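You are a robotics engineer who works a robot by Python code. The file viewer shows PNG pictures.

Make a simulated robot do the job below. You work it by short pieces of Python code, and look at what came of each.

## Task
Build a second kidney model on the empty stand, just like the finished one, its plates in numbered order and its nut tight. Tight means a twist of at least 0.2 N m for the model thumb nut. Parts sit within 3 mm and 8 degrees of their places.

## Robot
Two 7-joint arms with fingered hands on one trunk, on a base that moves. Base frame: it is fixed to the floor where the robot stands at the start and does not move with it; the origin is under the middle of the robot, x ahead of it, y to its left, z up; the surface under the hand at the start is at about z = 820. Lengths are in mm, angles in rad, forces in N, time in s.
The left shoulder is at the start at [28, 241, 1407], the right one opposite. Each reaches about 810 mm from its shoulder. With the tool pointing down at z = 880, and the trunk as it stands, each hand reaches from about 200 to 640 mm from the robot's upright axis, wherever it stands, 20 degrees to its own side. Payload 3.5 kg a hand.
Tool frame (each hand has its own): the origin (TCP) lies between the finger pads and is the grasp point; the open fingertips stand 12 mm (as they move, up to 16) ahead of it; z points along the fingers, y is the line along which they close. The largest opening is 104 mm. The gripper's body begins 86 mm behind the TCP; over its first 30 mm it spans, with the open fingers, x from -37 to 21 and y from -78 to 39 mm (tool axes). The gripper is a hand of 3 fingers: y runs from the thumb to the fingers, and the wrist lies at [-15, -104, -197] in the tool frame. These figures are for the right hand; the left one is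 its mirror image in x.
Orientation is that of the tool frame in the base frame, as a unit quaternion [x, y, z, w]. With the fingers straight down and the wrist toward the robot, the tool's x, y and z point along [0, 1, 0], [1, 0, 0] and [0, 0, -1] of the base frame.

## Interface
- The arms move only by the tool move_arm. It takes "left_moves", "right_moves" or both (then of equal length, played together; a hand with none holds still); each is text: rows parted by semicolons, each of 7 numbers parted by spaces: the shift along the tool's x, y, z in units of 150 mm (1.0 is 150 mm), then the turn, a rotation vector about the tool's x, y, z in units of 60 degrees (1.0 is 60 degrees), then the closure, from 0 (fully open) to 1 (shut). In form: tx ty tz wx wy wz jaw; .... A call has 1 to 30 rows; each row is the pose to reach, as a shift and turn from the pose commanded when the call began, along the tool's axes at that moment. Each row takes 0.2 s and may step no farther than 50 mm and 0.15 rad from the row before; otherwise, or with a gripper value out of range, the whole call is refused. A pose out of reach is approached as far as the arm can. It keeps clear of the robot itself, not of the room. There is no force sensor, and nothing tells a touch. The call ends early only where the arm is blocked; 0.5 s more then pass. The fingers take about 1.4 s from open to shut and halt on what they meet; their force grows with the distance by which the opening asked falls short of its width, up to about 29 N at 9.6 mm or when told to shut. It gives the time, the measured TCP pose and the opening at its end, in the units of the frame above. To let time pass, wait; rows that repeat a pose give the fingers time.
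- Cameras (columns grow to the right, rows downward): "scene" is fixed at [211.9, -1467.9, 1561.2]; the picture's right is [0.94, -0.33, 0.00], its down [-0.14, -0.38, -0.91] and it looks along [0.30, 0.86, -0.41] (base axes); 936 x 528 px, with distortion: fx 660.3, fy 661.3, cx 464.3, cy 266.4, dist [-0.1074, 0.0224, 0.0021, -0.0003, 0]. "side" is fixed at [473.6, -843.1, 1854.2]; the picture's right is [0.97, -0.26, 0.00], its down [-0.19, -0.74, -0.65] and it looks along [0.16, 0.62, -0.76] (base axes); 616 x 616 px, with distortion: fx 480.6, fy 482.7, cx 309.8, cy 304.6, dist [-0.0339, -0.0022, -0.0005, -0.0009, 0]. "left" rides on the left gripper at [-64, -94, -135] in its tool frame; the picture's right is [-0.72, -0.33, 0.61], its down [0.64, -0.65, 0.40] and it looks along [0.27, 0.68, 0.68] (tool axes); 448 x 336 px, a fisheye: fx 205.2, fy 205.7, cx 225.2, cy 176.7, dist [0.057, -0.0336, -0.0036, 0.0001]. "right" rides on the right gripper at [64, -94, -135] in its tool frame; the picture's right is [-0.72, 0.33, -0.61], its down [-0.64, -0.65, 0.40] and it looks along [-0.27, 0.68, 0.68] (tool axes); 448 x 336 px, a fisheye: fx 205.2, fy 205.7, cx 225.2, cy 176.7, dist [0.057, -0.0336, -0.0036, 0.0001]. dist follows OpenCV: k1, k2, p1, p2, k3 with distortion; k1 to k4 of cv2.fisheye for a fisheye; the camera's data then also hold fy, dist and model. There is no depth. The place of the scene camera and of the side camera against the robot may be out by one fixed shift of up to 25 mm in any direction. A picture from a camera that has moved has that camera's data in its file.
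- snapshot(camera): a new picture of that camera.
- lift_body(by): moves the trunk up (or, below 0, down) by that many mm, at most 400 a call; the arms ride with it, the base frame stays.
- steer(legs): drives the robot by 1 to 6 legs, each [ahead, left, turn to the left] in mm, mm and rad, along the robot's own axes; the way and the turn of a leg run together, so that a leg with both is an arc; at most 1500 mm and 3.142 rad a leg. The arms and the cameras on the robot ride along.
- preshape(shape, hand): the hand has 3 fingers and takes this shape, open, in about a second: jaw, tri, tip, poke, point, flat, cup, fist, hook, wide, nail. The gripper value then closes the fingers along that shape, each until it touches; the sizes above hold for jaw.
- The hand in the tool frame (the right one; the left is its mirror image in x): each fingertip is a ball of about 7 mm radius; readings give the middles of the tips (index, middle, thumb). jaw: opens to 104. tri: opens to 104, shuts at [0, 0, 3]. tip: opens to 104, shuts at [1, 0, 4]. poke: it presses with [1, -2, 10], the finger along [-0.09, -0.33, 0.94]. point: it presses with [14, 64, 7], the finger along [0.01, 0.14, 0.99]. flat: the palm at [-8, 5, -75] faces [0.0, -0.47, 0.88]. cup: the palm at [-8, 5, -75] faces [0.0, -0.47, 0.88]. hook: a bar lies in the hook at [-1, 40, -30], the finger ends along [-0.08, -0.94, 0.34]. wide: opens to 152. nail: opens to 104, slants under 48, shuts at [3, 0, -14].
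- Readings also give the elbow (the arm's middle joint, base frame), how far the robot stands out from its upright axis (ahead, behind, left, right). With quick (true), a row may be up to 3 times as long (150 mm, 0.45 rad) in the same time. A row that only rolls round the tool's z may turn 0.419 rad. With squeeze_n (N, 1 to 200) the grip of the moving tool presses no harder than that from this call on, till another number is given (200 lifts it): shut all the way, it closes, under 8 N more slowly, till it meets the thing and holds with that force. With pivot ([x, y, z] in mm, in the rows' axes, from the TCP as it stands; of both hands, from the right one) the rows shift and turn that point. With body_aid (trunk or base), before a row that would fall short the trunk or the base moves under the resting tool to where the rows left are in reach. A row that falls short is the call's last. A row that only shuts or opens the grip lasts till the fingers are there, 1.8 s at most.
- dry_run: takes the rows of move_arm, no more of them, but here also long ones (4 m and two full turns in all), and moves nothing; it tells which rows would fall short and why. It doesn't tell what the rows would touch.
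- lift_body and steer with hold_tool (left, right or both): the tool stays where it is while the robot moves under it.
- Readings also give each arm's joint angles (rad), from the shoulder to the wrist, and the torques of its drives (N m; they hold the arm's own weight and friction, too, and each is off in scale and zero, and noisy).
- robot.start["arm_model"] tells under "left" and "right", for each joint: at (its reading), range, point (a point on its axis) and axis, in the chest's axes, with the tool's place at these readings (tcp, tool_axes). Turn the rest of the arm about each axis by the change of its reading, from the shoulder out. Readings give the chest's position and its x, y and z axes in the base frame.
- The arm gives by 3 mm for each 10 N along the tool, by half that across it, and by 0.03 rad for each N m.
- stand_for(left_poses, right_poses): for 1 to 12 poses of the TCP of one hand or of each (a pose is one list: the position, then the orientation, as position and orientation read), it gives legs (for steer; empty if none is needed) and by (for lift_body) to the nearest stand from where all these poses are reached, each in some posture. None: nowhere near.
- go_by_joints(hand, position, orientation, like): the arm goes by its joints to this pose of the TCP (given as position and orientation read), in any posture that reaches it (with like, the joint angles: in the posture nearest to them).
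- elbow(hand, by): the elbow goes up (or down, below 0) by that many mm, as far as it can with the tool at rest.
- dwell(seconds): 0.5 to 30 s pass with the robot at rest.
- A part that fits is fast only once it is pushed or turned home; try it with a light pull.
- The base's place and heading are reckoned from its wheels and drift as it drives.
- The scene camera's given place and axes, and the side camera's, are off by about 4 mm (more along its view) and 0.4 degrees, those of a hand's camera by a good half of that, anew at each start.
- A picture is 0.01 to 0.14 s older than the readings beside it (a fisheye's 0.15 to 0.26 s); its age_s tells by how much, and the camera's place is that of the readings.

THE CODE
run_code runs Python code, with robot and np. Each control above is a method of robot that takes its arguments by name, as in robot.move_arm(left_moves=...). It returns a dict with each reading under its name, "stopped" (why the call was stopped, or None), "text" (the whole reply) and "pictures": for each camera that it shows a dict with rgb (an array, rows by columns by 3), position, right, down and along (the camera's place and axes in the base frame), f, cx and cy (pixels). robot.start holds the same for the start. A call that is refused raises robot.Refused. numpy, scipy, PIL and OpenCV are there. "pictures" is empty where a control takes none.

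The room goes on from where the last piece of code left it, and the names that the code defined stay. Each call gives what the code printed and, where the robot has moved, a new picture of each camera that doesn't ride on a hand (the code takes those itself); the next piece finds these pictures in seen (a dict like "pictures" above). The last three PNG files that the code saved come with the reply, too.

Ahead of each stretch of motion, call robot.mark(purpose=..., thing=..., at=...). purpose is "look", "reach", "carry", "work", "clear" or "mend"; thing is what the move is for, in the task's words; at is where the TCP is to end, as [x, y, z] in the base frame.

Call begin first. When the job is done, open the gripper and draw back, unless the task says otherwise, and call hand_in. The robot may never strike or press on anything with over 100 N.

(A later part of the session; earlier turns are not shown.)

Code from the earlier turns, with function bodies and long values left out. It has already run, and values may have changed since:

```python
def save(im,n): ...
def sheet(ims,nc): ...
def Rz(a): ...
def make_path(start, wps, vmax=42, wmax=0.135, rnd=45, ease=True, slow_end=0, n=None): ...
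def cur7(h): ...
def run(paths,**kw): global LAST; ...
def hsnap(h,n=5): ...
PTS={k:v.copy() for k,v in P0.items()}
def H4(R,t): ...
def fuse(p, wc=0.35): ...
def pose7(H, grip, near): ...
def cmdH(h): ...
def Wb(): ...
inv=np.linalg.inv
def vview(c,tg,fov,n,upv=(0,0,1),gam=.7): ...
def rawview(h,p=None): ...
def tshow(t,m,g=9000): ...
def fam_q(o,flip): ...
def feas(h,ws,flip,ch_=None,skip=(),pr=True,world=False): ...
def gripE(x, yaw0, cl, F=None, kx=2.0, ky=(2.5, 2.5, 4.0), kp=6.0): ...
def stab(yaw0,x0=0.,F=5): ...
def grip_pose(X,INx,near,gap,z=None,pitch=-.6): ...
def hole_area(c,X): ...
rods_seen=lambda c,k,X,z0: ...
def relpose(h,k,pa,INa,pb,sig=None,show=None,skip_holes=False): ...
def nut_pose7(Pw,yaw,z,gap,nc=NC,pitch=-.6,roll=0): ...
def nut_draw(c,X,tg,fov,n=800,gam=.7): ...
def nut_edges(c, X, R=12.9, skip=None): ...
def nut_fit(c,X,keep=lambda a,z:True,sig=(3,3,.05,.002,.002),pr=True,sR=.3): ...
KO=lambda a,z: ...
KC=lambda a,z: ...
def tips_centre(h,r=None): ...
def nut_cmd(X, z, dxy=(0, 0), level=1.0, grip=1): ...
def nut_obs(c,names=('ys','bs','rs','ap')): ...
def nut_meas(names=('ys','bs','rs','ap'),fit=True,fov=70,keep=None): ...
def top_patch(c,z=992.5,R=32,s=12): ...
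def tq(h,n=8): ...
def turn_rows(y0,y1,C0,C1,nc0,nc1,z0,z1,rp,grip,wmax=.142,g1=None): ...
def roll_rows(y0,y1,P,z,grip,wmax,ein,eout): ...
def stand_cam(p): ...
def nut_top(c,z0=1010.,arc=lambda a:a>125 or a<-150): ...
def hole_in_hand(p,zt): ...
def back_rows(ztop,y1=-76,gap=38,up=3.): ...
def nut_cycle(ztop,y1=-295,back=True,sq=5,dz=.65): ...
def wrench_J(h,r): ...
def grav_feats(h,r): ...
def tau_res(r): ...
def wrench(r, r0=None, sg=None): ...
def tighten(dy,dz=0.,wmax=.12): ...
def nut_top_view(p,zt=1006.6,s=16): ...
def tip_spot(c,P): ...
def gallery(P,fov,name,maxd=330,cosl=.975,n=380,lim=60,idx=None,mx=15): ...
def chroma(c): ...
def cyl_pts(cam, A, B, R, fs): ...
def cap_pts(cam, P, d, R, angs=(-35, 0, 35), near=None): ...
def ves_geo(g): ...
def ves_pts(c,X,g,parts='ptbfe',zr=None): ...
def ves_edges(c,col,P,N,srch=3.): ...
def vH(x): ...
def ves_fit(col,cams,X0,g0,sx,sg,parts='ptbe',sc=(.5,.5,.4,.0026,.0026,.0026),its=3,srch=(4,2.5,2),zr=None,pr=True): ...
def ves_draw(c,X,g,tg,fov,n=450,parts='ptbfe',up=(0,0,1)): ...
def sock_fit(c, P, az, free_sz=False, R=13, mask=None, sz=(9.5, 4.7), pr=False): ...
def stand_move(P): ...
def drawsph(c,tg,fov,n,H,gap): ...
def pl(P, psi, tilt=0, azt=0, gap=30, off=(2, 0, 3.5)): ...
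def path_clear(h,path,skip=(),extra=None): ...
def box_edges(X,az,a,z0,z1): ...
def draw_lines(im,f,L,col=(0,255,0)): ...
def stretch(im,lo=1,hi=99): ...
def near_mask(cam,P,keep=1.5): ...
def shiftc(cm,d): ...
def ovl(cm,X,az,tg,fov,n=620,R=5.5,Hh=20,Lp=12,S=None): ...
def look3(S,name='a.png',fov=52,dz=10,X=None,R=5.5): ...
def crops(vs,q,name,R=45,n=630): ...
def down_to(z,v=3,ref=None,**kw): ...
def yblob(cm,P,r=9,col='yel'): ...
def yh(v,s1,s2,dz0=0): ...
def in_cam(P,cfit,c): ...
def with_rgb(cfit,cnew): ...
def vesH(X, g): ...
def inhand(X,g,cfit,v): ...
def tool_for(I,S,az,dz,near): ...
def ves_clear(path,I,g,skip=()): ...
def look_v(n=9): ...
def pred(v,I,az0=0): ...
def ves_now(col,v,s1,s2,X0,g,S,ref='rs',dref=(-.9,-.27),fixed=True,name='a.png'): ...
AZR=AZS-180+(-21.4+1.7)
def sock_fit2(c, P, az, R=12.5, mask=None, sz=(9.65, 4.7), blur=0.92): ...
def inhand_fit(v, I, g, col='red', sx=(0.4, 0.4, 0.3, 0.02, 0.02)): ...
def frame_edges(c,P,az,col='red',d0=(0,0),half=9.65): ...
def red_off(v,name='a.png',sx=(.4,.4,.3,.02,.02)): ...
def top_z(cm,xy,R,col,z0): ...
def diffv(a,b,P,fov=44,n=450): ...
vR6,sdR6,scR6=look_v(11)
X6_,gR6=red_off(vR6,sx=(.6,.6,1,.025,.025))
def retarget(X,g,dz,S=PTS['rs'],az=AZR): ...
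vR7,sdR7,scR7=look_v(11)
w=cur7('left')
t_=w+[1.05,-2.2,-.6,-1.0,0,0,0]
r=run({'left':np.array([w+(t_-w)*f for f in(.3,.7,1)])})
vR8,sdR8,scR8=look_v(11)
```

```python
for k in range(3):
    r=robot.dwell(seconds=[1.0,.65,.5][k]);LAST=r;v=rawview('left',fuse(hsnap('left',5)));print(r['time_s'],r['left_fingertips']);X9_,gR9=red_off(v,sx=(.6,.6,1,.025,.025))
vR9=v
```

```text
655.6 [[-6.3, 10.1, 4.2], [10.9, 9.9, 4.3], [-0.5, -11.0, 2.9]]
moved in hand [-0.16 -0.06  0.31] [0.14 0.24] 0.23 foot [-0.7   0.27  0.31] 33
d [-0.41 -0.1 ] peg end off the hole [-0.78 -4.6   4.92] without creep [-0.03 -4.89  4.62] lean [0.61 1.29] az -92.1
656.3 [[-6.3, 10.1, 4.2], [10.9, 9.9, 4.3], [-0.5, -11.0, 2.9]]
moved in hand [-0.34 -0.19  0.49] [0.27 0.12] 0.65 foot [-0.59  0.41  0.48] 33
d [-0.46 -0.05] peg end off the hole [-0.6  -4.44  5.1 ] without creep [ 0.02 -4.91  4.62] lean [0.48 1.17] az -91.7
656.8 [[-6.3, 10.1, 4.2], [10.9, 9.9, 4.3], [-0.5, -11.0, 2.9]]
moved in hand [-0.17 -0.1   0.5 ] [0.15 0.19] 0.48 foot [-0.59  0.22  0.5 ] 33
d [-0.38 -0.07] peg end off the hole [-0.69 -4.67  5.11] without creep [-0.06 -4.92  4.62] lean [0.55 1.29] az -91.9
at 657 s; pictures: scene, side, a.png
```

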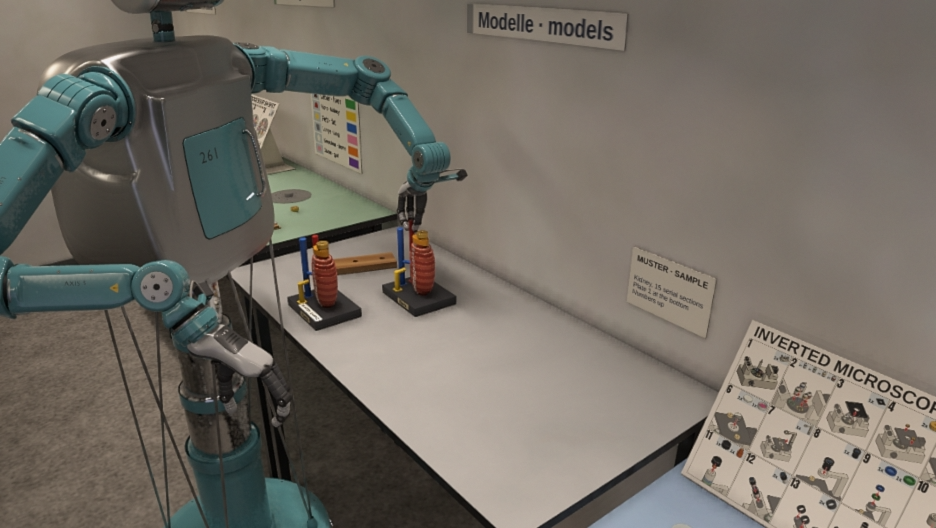

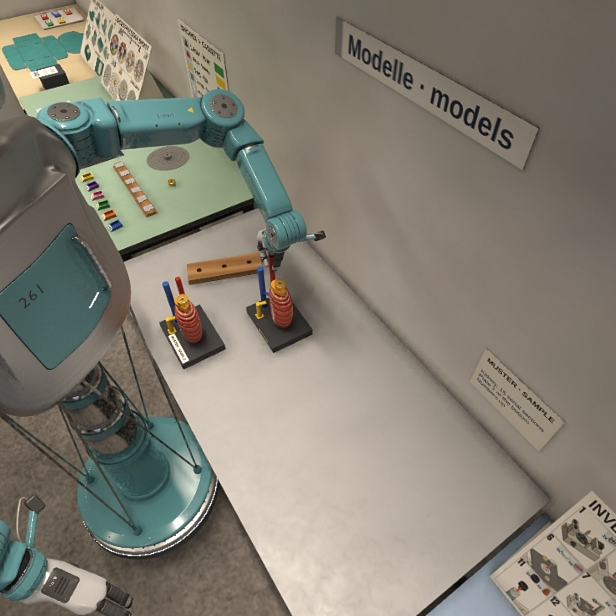

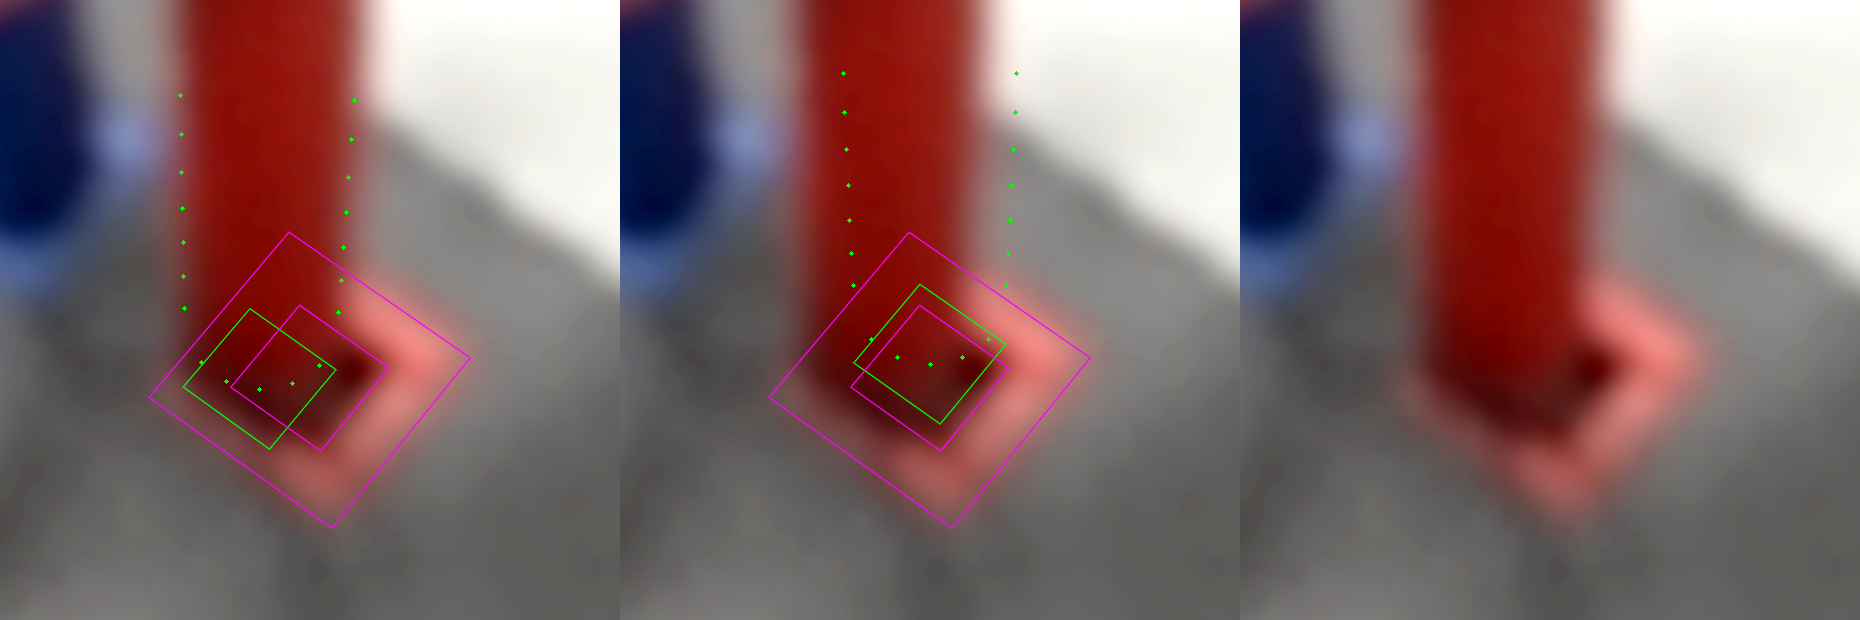

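```python
w=cur7('left');X9_[:2,3]+=[0,.03];t_=retarget(X9_,gR9,X9_[2,3]-PTS['rs'][2]+.3);print(w.round(2),t_.round(2))
ss_=lambda n:(1-np.cos(np.pi*np.arange(1,n+1)/n))/2
r=run({'left':np.array([w+(t_-w)*f for f in ss_(6)])});r=robot.dwell(seconds=.8);LAST=r;rR10=r
vR10,sdR10,scR10=look_v(11);X10_,gR10=red_off(vR10,sx=(.6,.6,1,.025,.025))
print('top',top_z(scR10,(593.2,1.8),6,'red',1011),top_z(sdR10,(593.2,1.8),6,'red',1011),wrench(r))
```

```text
[ 587.04    9.82  992.92 -253.95    2.07    0.      1.  ] [ 586.35   11.17  993.28 -255.74    1.2    -1.1     1.  ]
t658.2 left pos [586.9  10.5 992.3] err [ 0.6 -0.7 -1. ] rot err [-0.16  0.15 -0.23] gap 6.2 swivel 108 q [1.38, 0.92, -1.94, 1.59, -1.72, 1.7, -0.02] tips [[-6.3, 10.1, 4.2], [10.9, 9.9, 4.3], [-0.5, -11.0, 2.9]]
moved in hand [-0.19 -0.14  0.06] [0.26 0.35] -0.06 foot [-0.98  0.45  0.06] 34
d [ 0.17 -0.44] peg end off the hole [-1.15 -0.22  4.07] without creep [-0.1  -0.72  4.01] lean [0.27 0.12] az -94.3
top 1009.4 1011.1 [ 0.04 -0.19  0.14  0.01  0.   -0.  ]
at 659 s; pictures: scene, side, a.png
```

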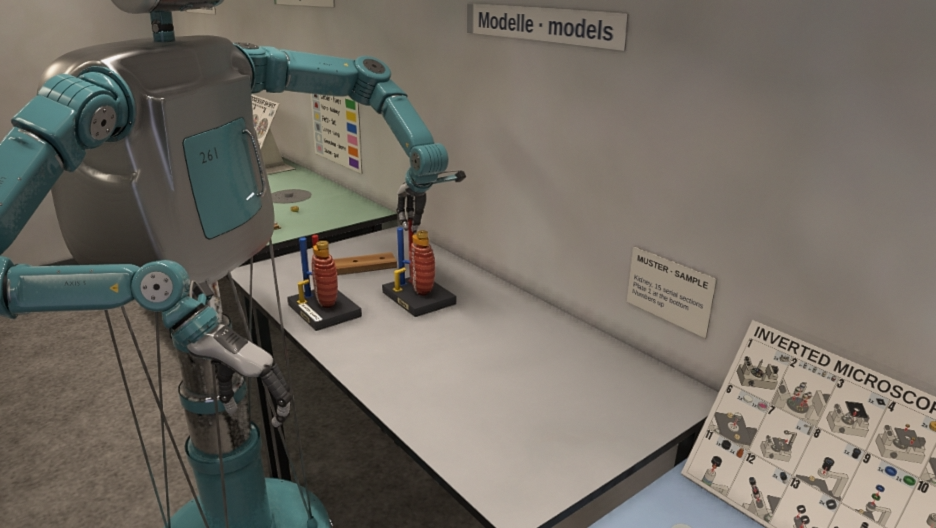

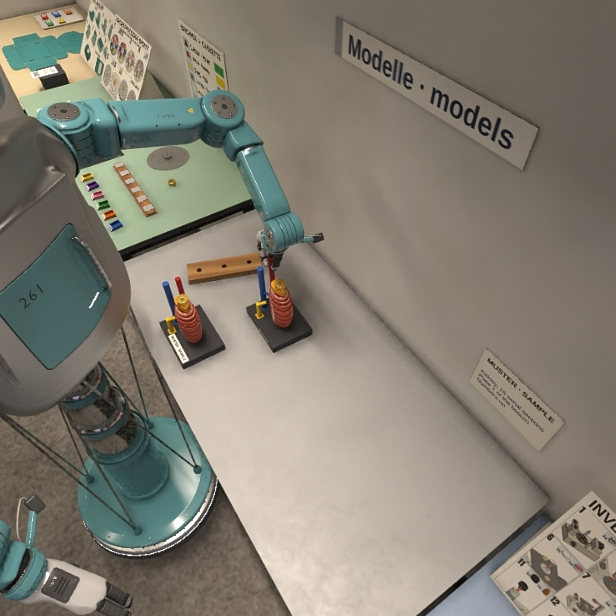

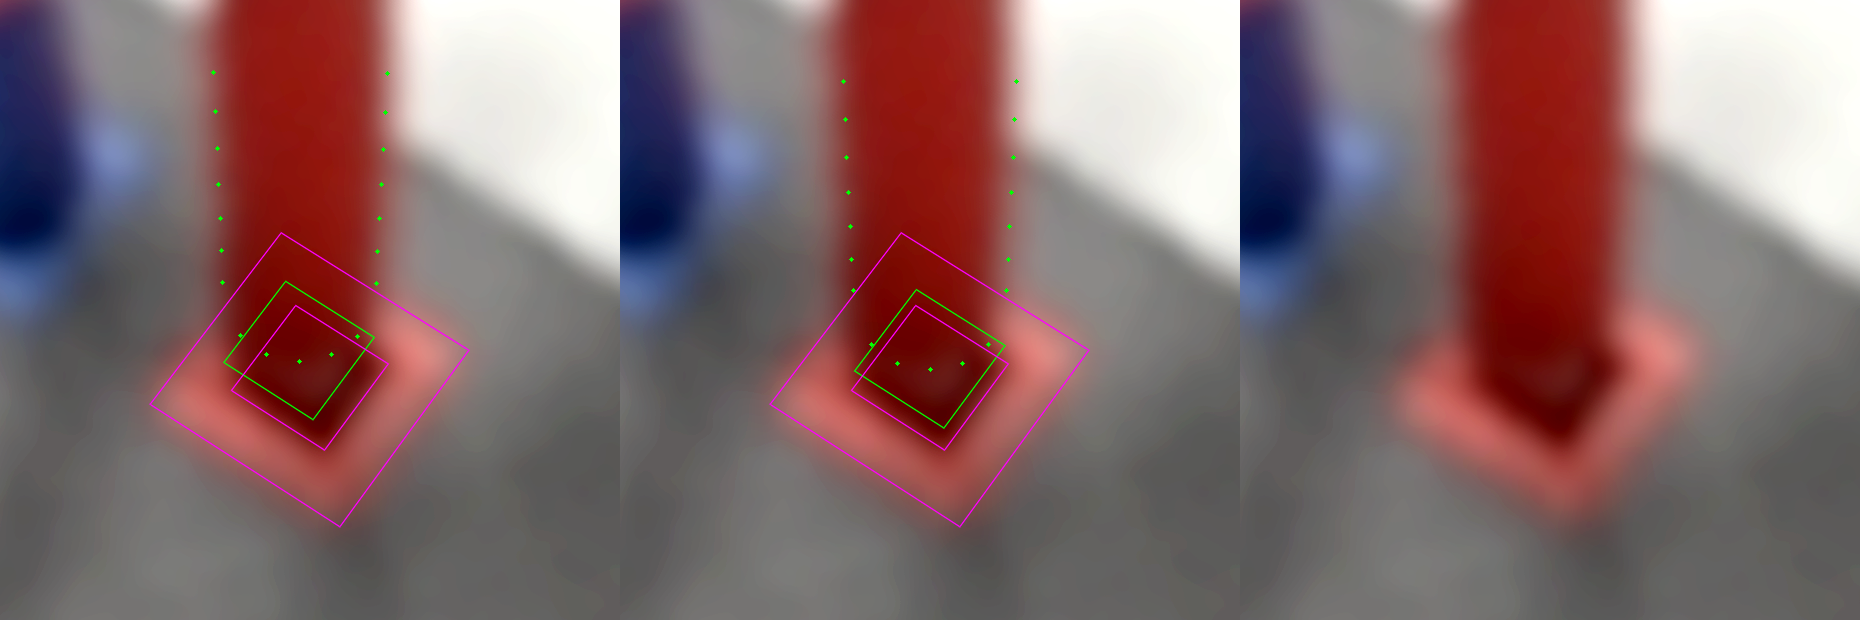

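```python
w=cur7('left');t_=w+[1.15,.3,0,.4,0,0,0]
rows=[w+(t_-w)*f for f in ss_(4)]+[t_+[0,0,-z,0,0,0,0] for z in(.3,.9,1.7,2.7,3.9,5.3,7)]
r=run({'left':np.array(rows)});rR11=r;print(tips_centre('left'),wrench(r))
vR11,sdR11,scR11=look_v(9);X11_,gR11=red_off(vR11,sx=(.6,.6,3,.025,.025))
print('top',top_z(scR11,(593.2,1.8),6,'red',1004),top_z(sdR11,(593.2,1.8),6,'red',1004))
```

```text
t661.5 left pos [588.6   9.3 990.8] err [ 1.1 -2.2  4.5] rot err [-0.15  0.14 -0.06] gap 6.0 swivel 108 q [1.37, 0.92, -1.94, 1.57, -1.72, 1.69, -0.02] tips [[-6.1, 9.2, 4.1], [11.0, 9.1, 3.6], [-0.5, -11.0, 2.9]]
(array([2.4, 0.7]), np.float64(12.0)) [ 0.17 -0.74 -8.2  -0.03  0.02  0.01]
moved in hand [ 0.08 -0.25  3.43] [-0.88  1.16] 2.04 foot [-2.53 -2.24  3.48] 33
d [-0.17 -0.61] peg end off the hole [-0.98 -3.38  4.04] without creep [ 1.79 -0.95  0.55] lean [1.08 1.24] az -91.7
top 1005.8 1008.0
at 662 s; pictures: scene, side, a.png
```

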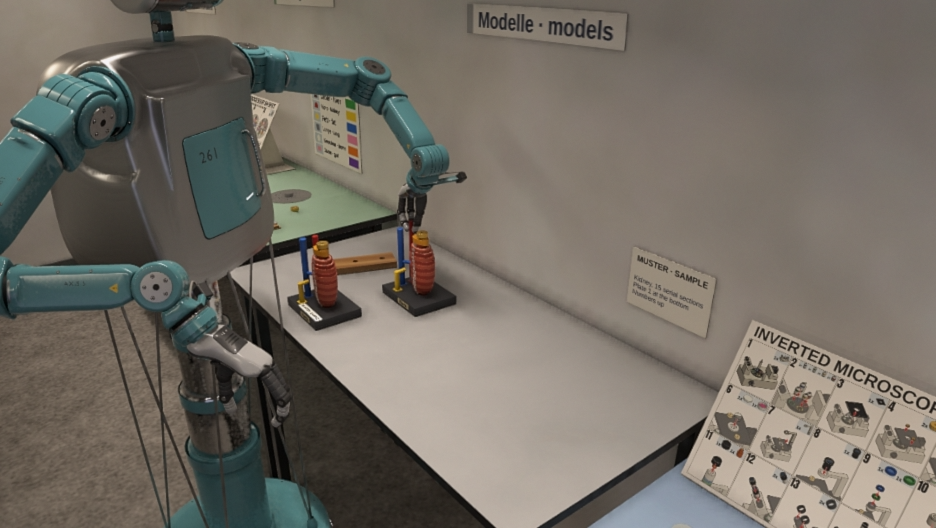

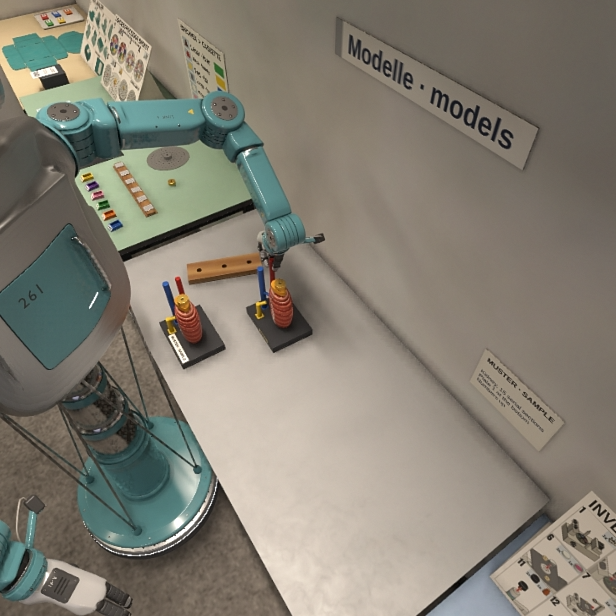

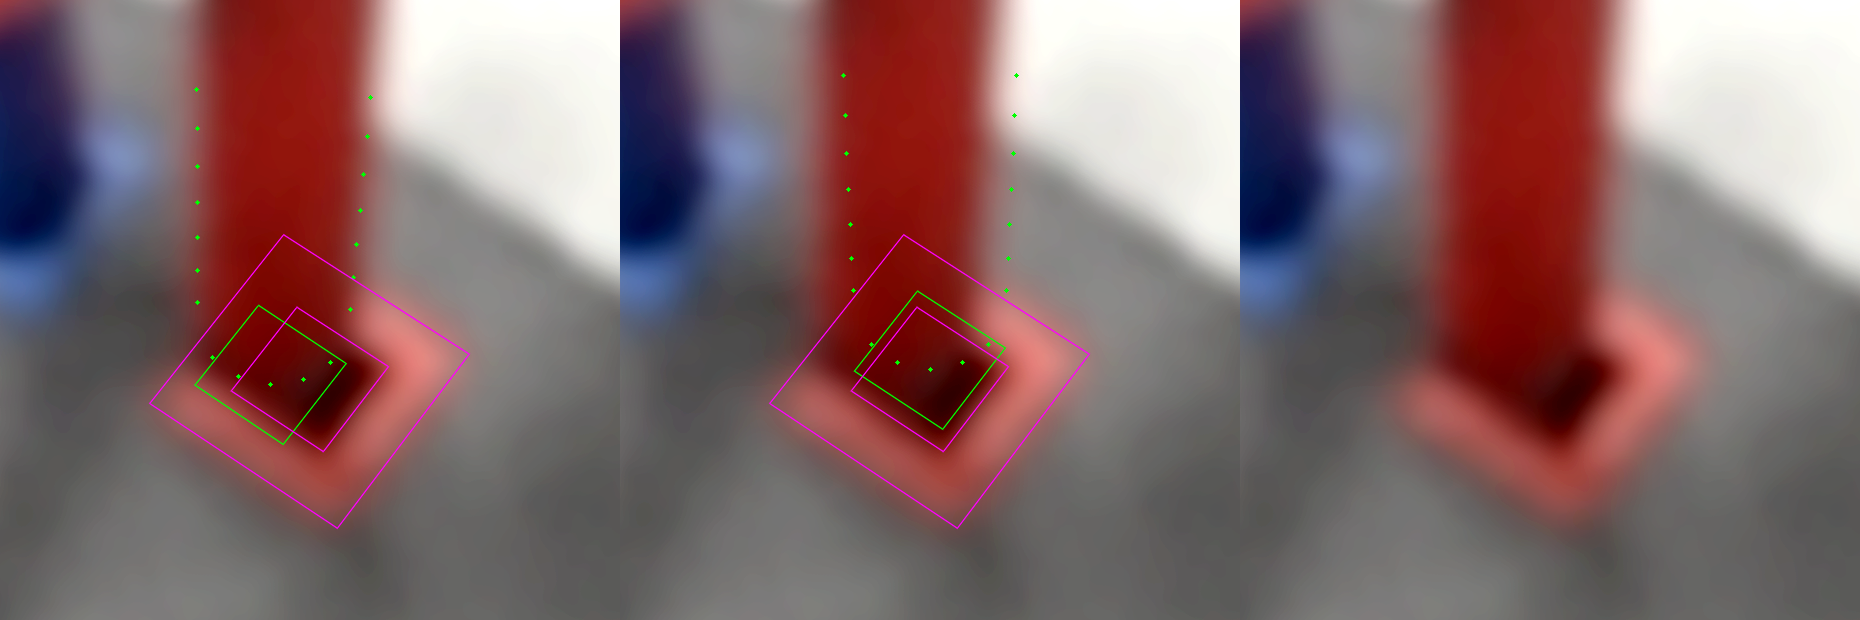

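```python
w=cur7('left');t_=w.copy();t_[2]=995.5;robot.mark(purpose='mend',thing='red vessel',at=t_[:3].tolist())
r=run({'left':np.array([w+(t_-w)*f for f in(.25,.48,.65,.78,.89,.96,1)])});r=robot.dwell(seconds=1.5);LAST=r;rR12=r
vR12,sdR12,scR12=look_v(11);X12_,gR12=red_off(vR12,sx=(.6,.6,2,.025,.025))
print('top',top_z(scR12,(594,1.8),6,'red',1013),top_z(sdR12,(594,1.8),6,'red',1013),wrench(r),tips_centre('left'))
```

```text
t663.0 left pos [587.3  12.1 994.9] err [-0.2  0.6 -0.6] rot err [-0.15  0.14 -0.17] gap 5.4 swivel 108 q [1.38, 0.93, -1.94, 1.59, -1.72, 1.7, -0.02] tips [[-6.1, 9.7, 4.5], [10.6, 10.2, 4.2], [-0.5, -11.0, 2.9]]
moved in hand [-0.02 -0.24  0.24] [ 0.53 -0.52] 0.74 foot [1.14 0.95 0.24] 34
d [0.05 0.03] peg end off the hole [2.33 0.72 6.63] without creep [ 1.08 -0.34  6.39] lean [-0.61 -0.19] az -93.1
top 1012.5 1014.1 [0.08 0.06 0.6  0.   0.   0.02] (array([2.5, 0.9]), np.float64(12.3))
at 665 s; pictures: scene, side, a.png
```

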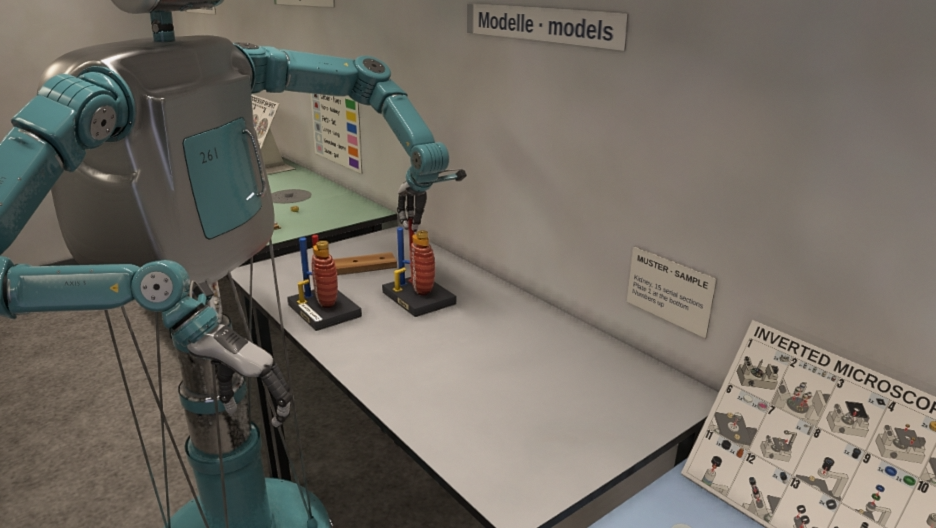

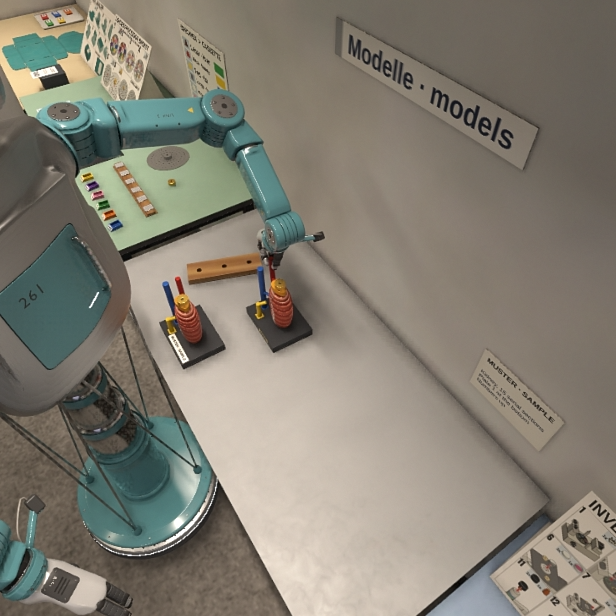

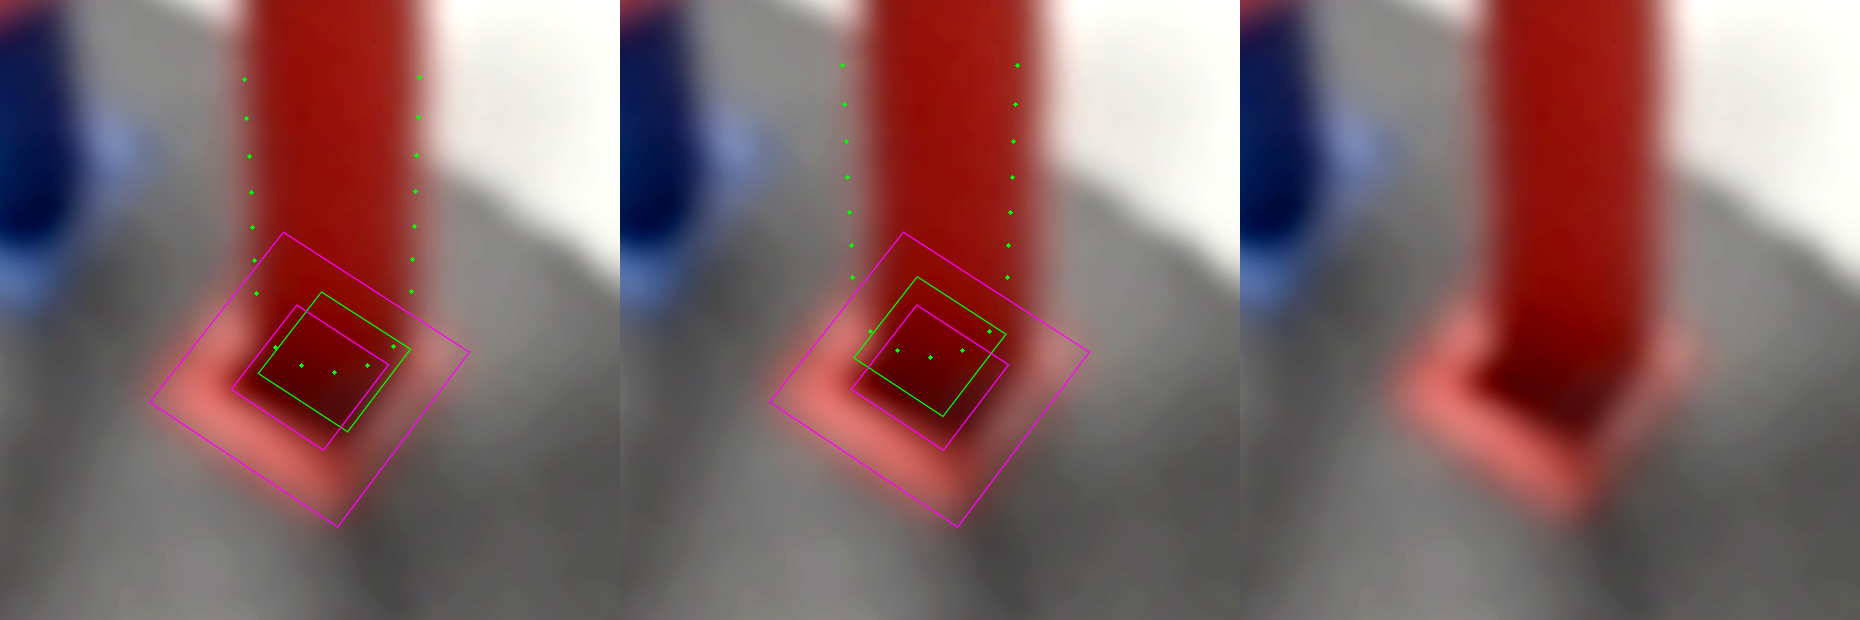

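```python
for k in range(2):
    r=robot.dwell(seconds=[.75,.6][k]);LAST=r;vR13=rawview('left',fuse(hsnap('left',9)));print(r['time_s']);X13_,gR13=red_off(vR13,sx=(.6,.6,1,.025,.025))
```

```text
665.3
moved in hand [ 0.   -0.23  0.14] [ 0.61 -0.4 ] 0.69 foot [0.91 1.15 0.15] 34
d [-0.01  0.  ] peg end off the hole [2.13 0.97 6.54] without creep [ 1.14 -0.31  6.39] lean [-0.5  -0.27] az -93.1
665.9
moved in hand [ 0.02 -0.2   0.12] [ 0.52 -0.47] 0.56 foot [1.07 0.97 0.13] 34
d [0.02 0.06] peg end off the hole [2.27 0.75 6.52] without creep [ 1.11 -0.33  6.39] lean [-0.57 -0.18] az -93.2
at 666 s; pictures: scene, side, a.png
```

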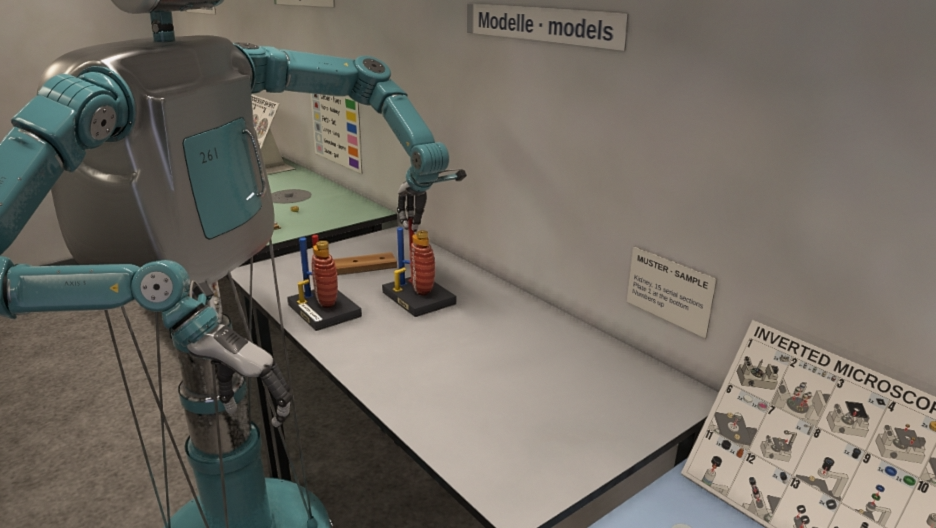

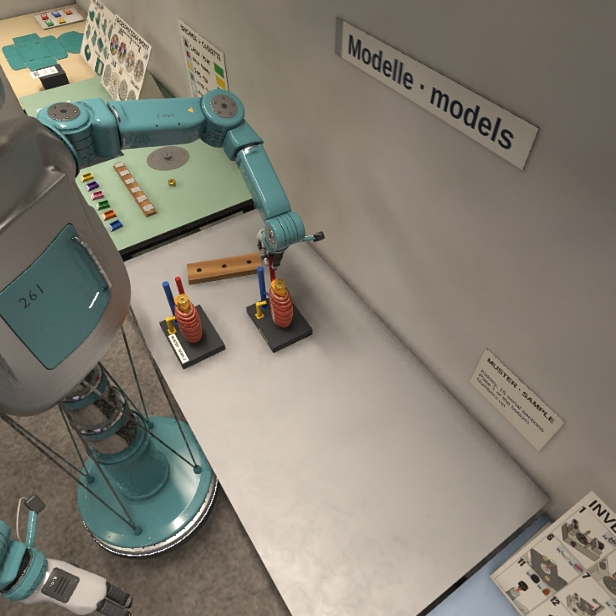

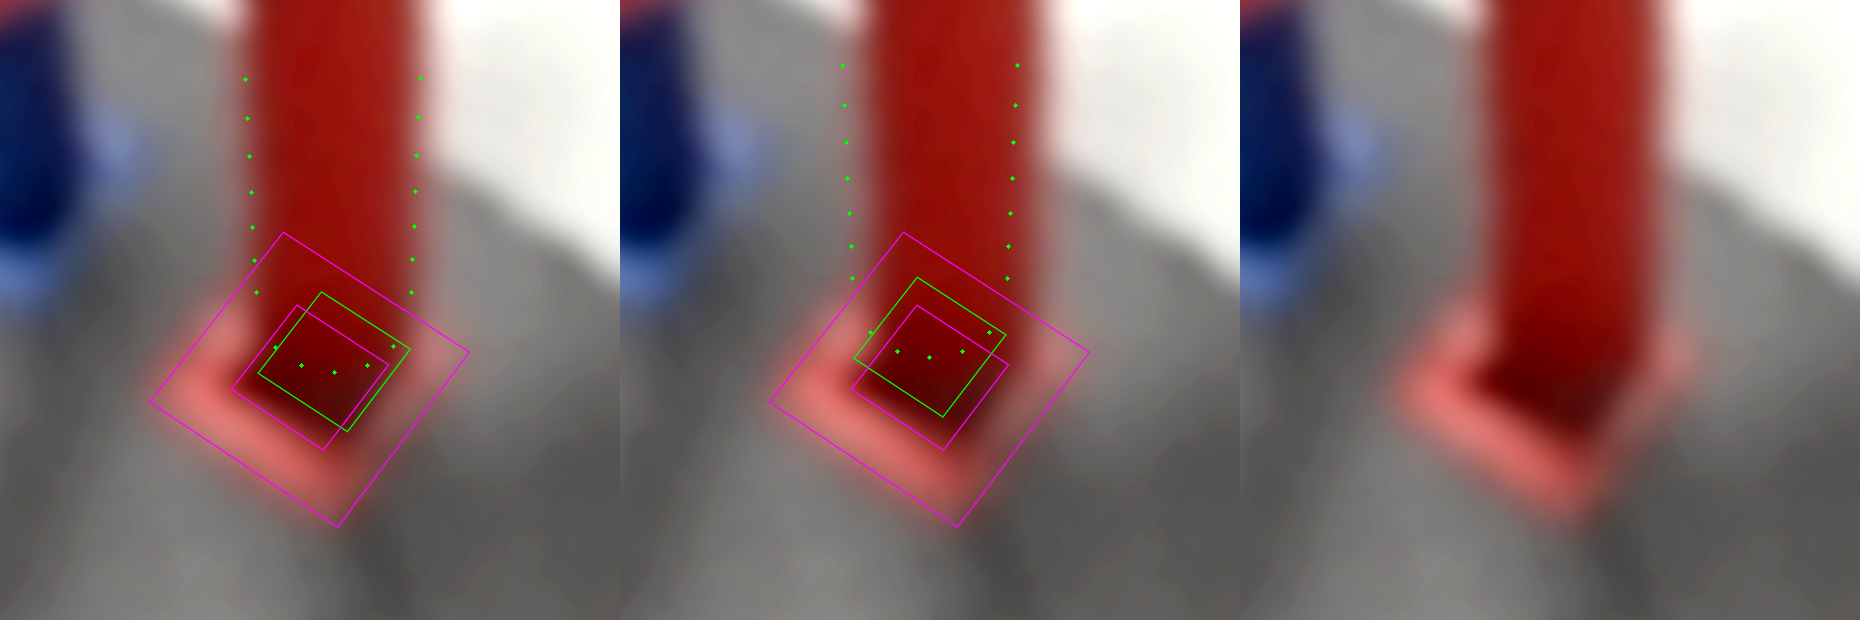

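```python
w=cur7('left');t_=w+[-1.8,-.55,-.4,0,0,0,0];robot.mark(purpose='carry',thing='red vessel',at=[t_[0],t_[1],977.])
r=run({'left':np.array([w+(t_-w)*f for f in ss_(5)])});r=robot.dwell(seconds=.7);LAST=r
vR14,sdR14,scR14=look_v(11);X14_,gR14=red_off(vR14,sx=(.6,.6,1,.025,.025))
```

```text
t667.0 left pos [585.9  12.  995. ] err [ 0.2  1.1 -0.1] rot err [-0.15  0.14 -0.17] gap 5.4 swivel 108 q [1.38, 0.93, -1.94, 1.6, -1.72, 1.7, -0.02] tips [[-6.1, 9.7, 4.5], [10.6, 10.2, 4.2], [-0.5, -11.0, 2.9]]
moved in hand [-0.02 -0.19  0.23] [ 0.51 -0.46] 0.58 foot [1.03 0.96 0.23] 34
d [-0.16 -0.27] peg end off the hole [0.87 0.9  6.3 ] without creep [-0.26 -0.17  6.07] lean [-0.54 -0.14] az -93.2
at 668 s; pictures: scene, side, a.png
```

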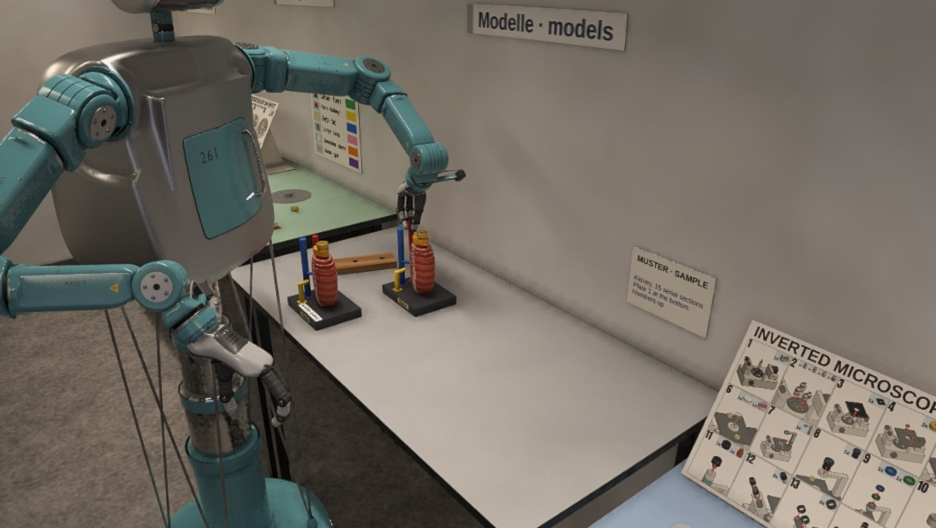

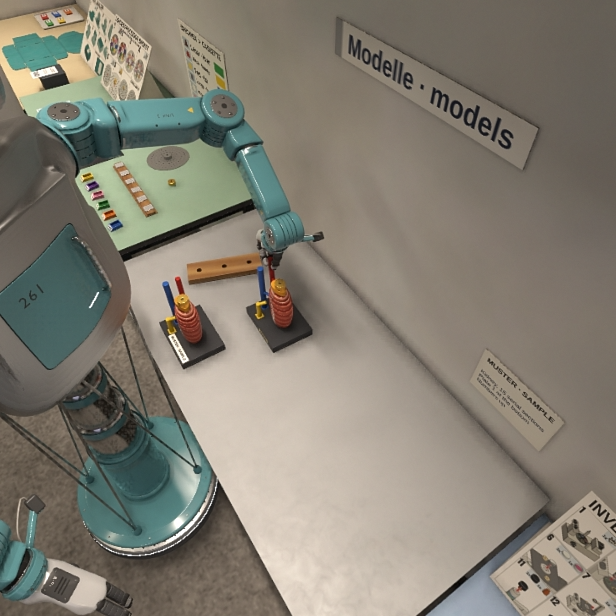

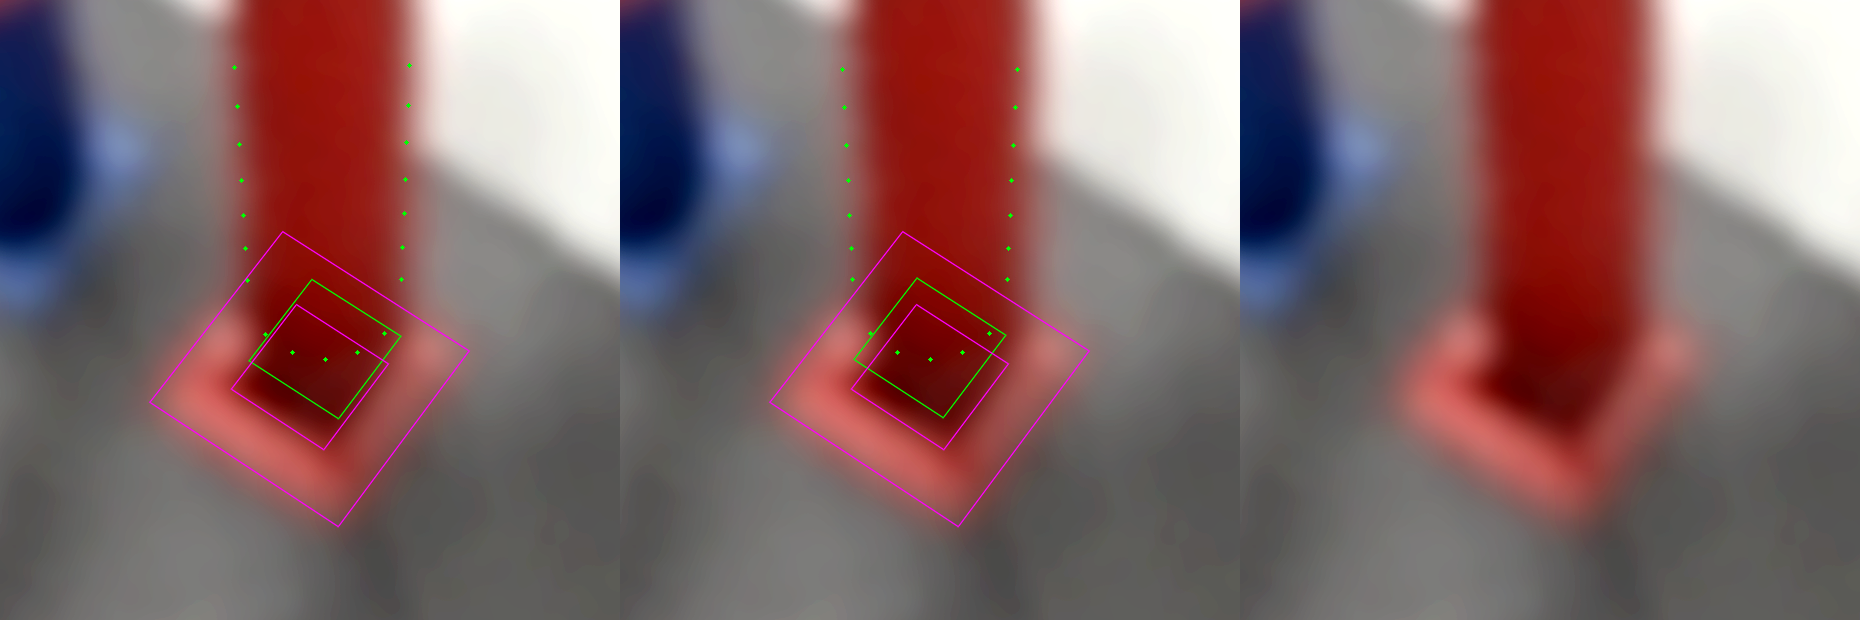

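```python
w=cur7('left');t_=w+[-.15,-.25,0,0,0,0,0]
r=run({'left':np.array([t_+[0,0,-z,0,0,0,0] for z in(.3,.9,1.6,2.3,3.0,3.8,4.7,5.7,6.5)])});rR15=r;print(tips_centre('left'),wrench(r))
vR15,sdR15,scR15=look_v(9);X15_,gR15=red_off(vR15,sx=(.6,.6,3,.025,.025))
print('top',top_z(scR15,(593.2,1.8),6,'red',1005),top_z(sdR15,(593.2,1.8),6,'red',1005))
```

```text
t669.7 left pos [585.7  10.3 988.7] err [ 0.2 -0.4  0.1] rot err [-0.15  0.14 -0.06] gap 5.4 swivel 108 q [1.37, 0.92, -1.94, 1.59, -1.72, 1.69, -0.01] tips [[-6.1, 9.7, 4.5], [10.6, 10.2, 4.2], [-0.5, -11.0, 2.9]]
(array([2.5, 0.9]), np.float64(12.3)) [ 0.04 -0.21  0.1   0.02 -0.    0.06]
moved in hand [-0.03 -0.11  1.17] [ 0.25 -0.53] 1.63 foot [1.16 0.46 1.17] 34
d [ 0.26 -0.48] peg end off the hole [ 0.13 -0.32  1.39] without creep [-1.14 -0.83  0.21] lean [-0.6   0.11] az -92.1
top 1008.3 1005.7
at 670 s; pictures: scene, side, a.png
```

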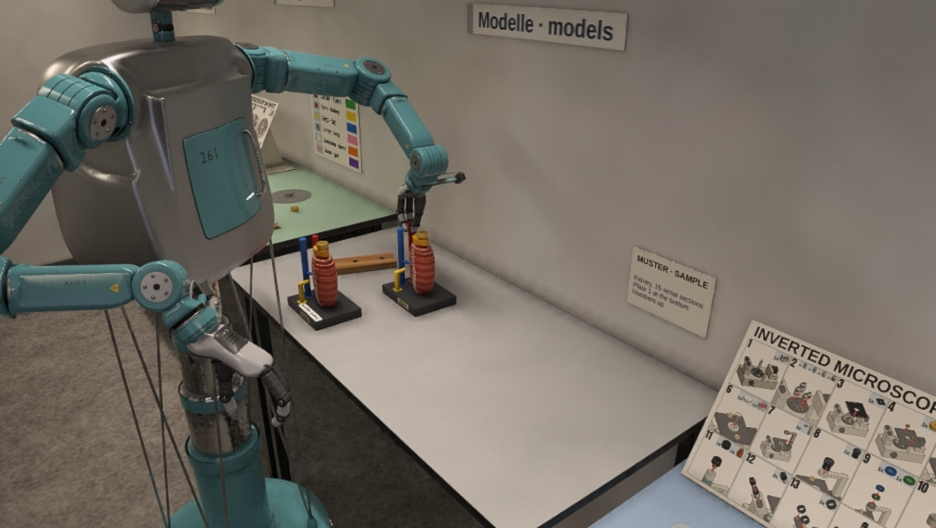

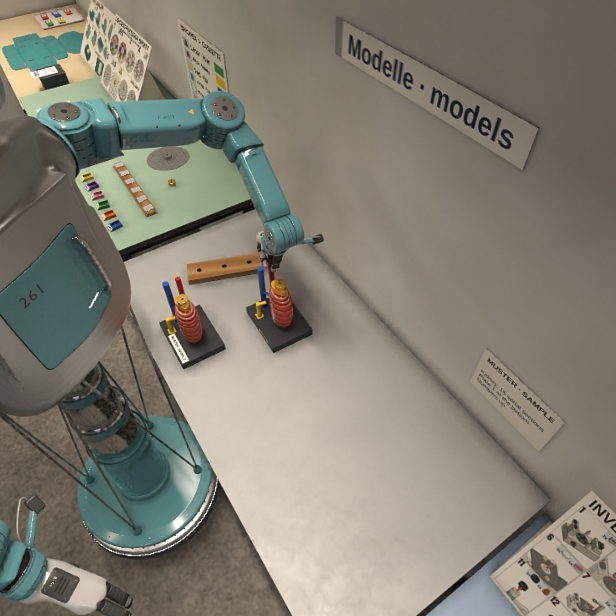

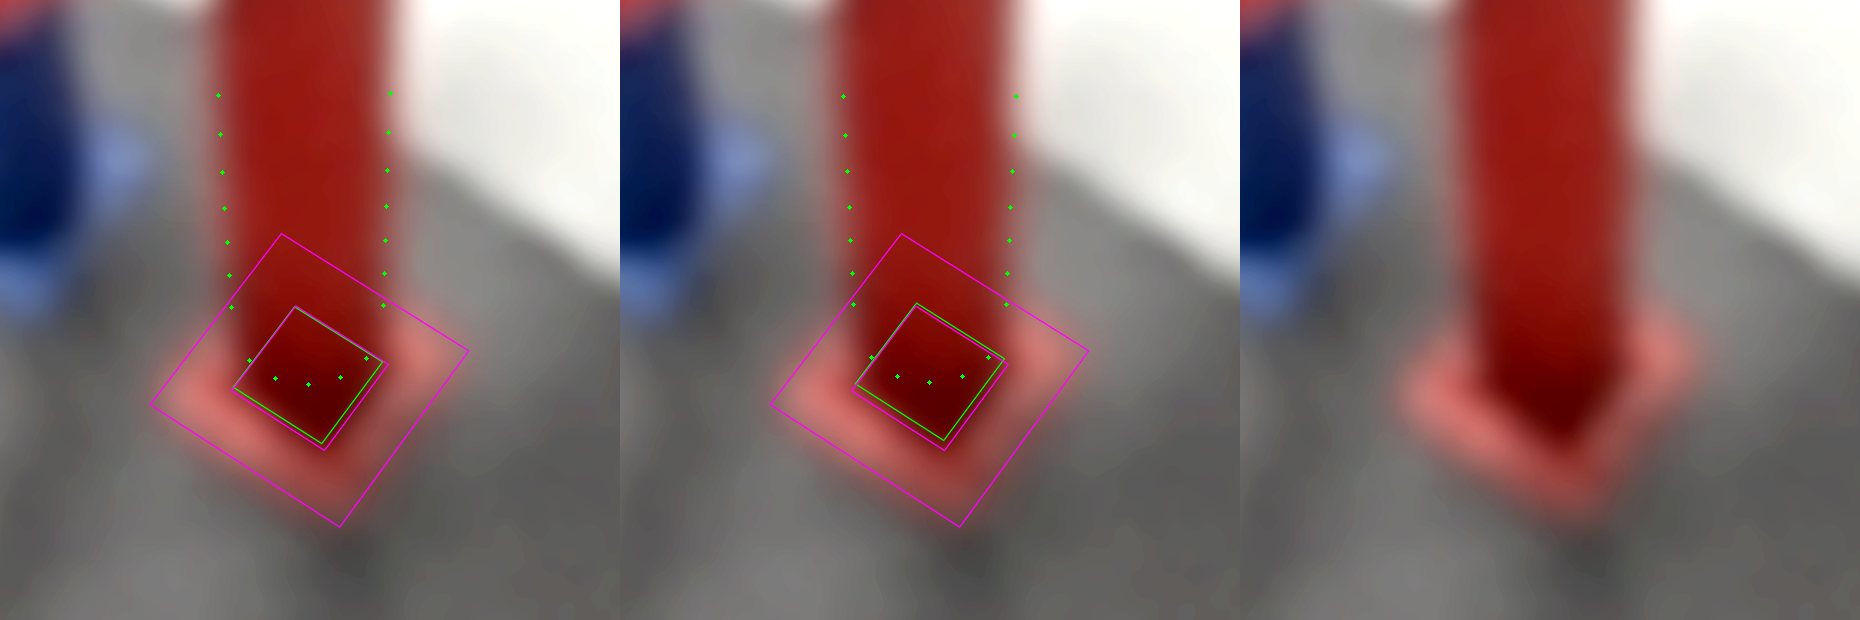

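```python
w=cur7('left');t_=w+[.8,0,0,-.6,0,0,0];t_[2]=973.5;robot.mark(purpose='work',thing='red vessel',at=t_[:3].tolist())
r=run({'left':make_path(w,[t_],vmax=2.6,slow_end=2)});rR16=r;print(tips_centre('left'),wrench(r))
vR16,sdR16,scR16=look_v(9);X16_,gR16=red_off(vR16,sx=(1,1,4,.025,.025))
print('top',top_z(scR16,(593.2,1.8),6,'red',995),top_z(sdR16,(593.2,1.8),6,'red',995))
save(sheet([ves_draw(vR16['c'],X16_,gR16,PTS['rs']+[0,0,85],200,620)]+[vview(cm,PTS['rs']+[-12,0,110],150,620) for cm in(sdR16,scR16)],3),'b.png')
```

```text
t671.7 left pos [586.9   9.6 976.7] err [ 0.6 -1.1  3.2] rot err [-0.14  0.03  0.09] gap 6.8 swivel 109 q [1.34, 0.9, -1.94, 1.55, -1.74, 1.66, -0.03] tips [[-5.7, 10.1, 2.9], [10.6, 8.5, 4.2], [-0.5, -11.0, 2.9]]
(array([1.6, 0.7]), np.float64(11.9)) [ 0.52 -0.39 -6.76 -0.03  0.01  0.07]
moved in hand [ 0.04 -0.35  3.63] [-0.1 -1. ] 2.36 foot [ 2.29 -0.58  3.66] 33
d [ 0.45 -0.  ] peg end off the hole [ 2.69 -2.43 -9.49] without creep [  0.19  -1.83 -13.16] lean [-1.14  0.44] az -91.9
top 995.4 994.9
at 672 s; pictures: scene, side, a.png, b.png
```

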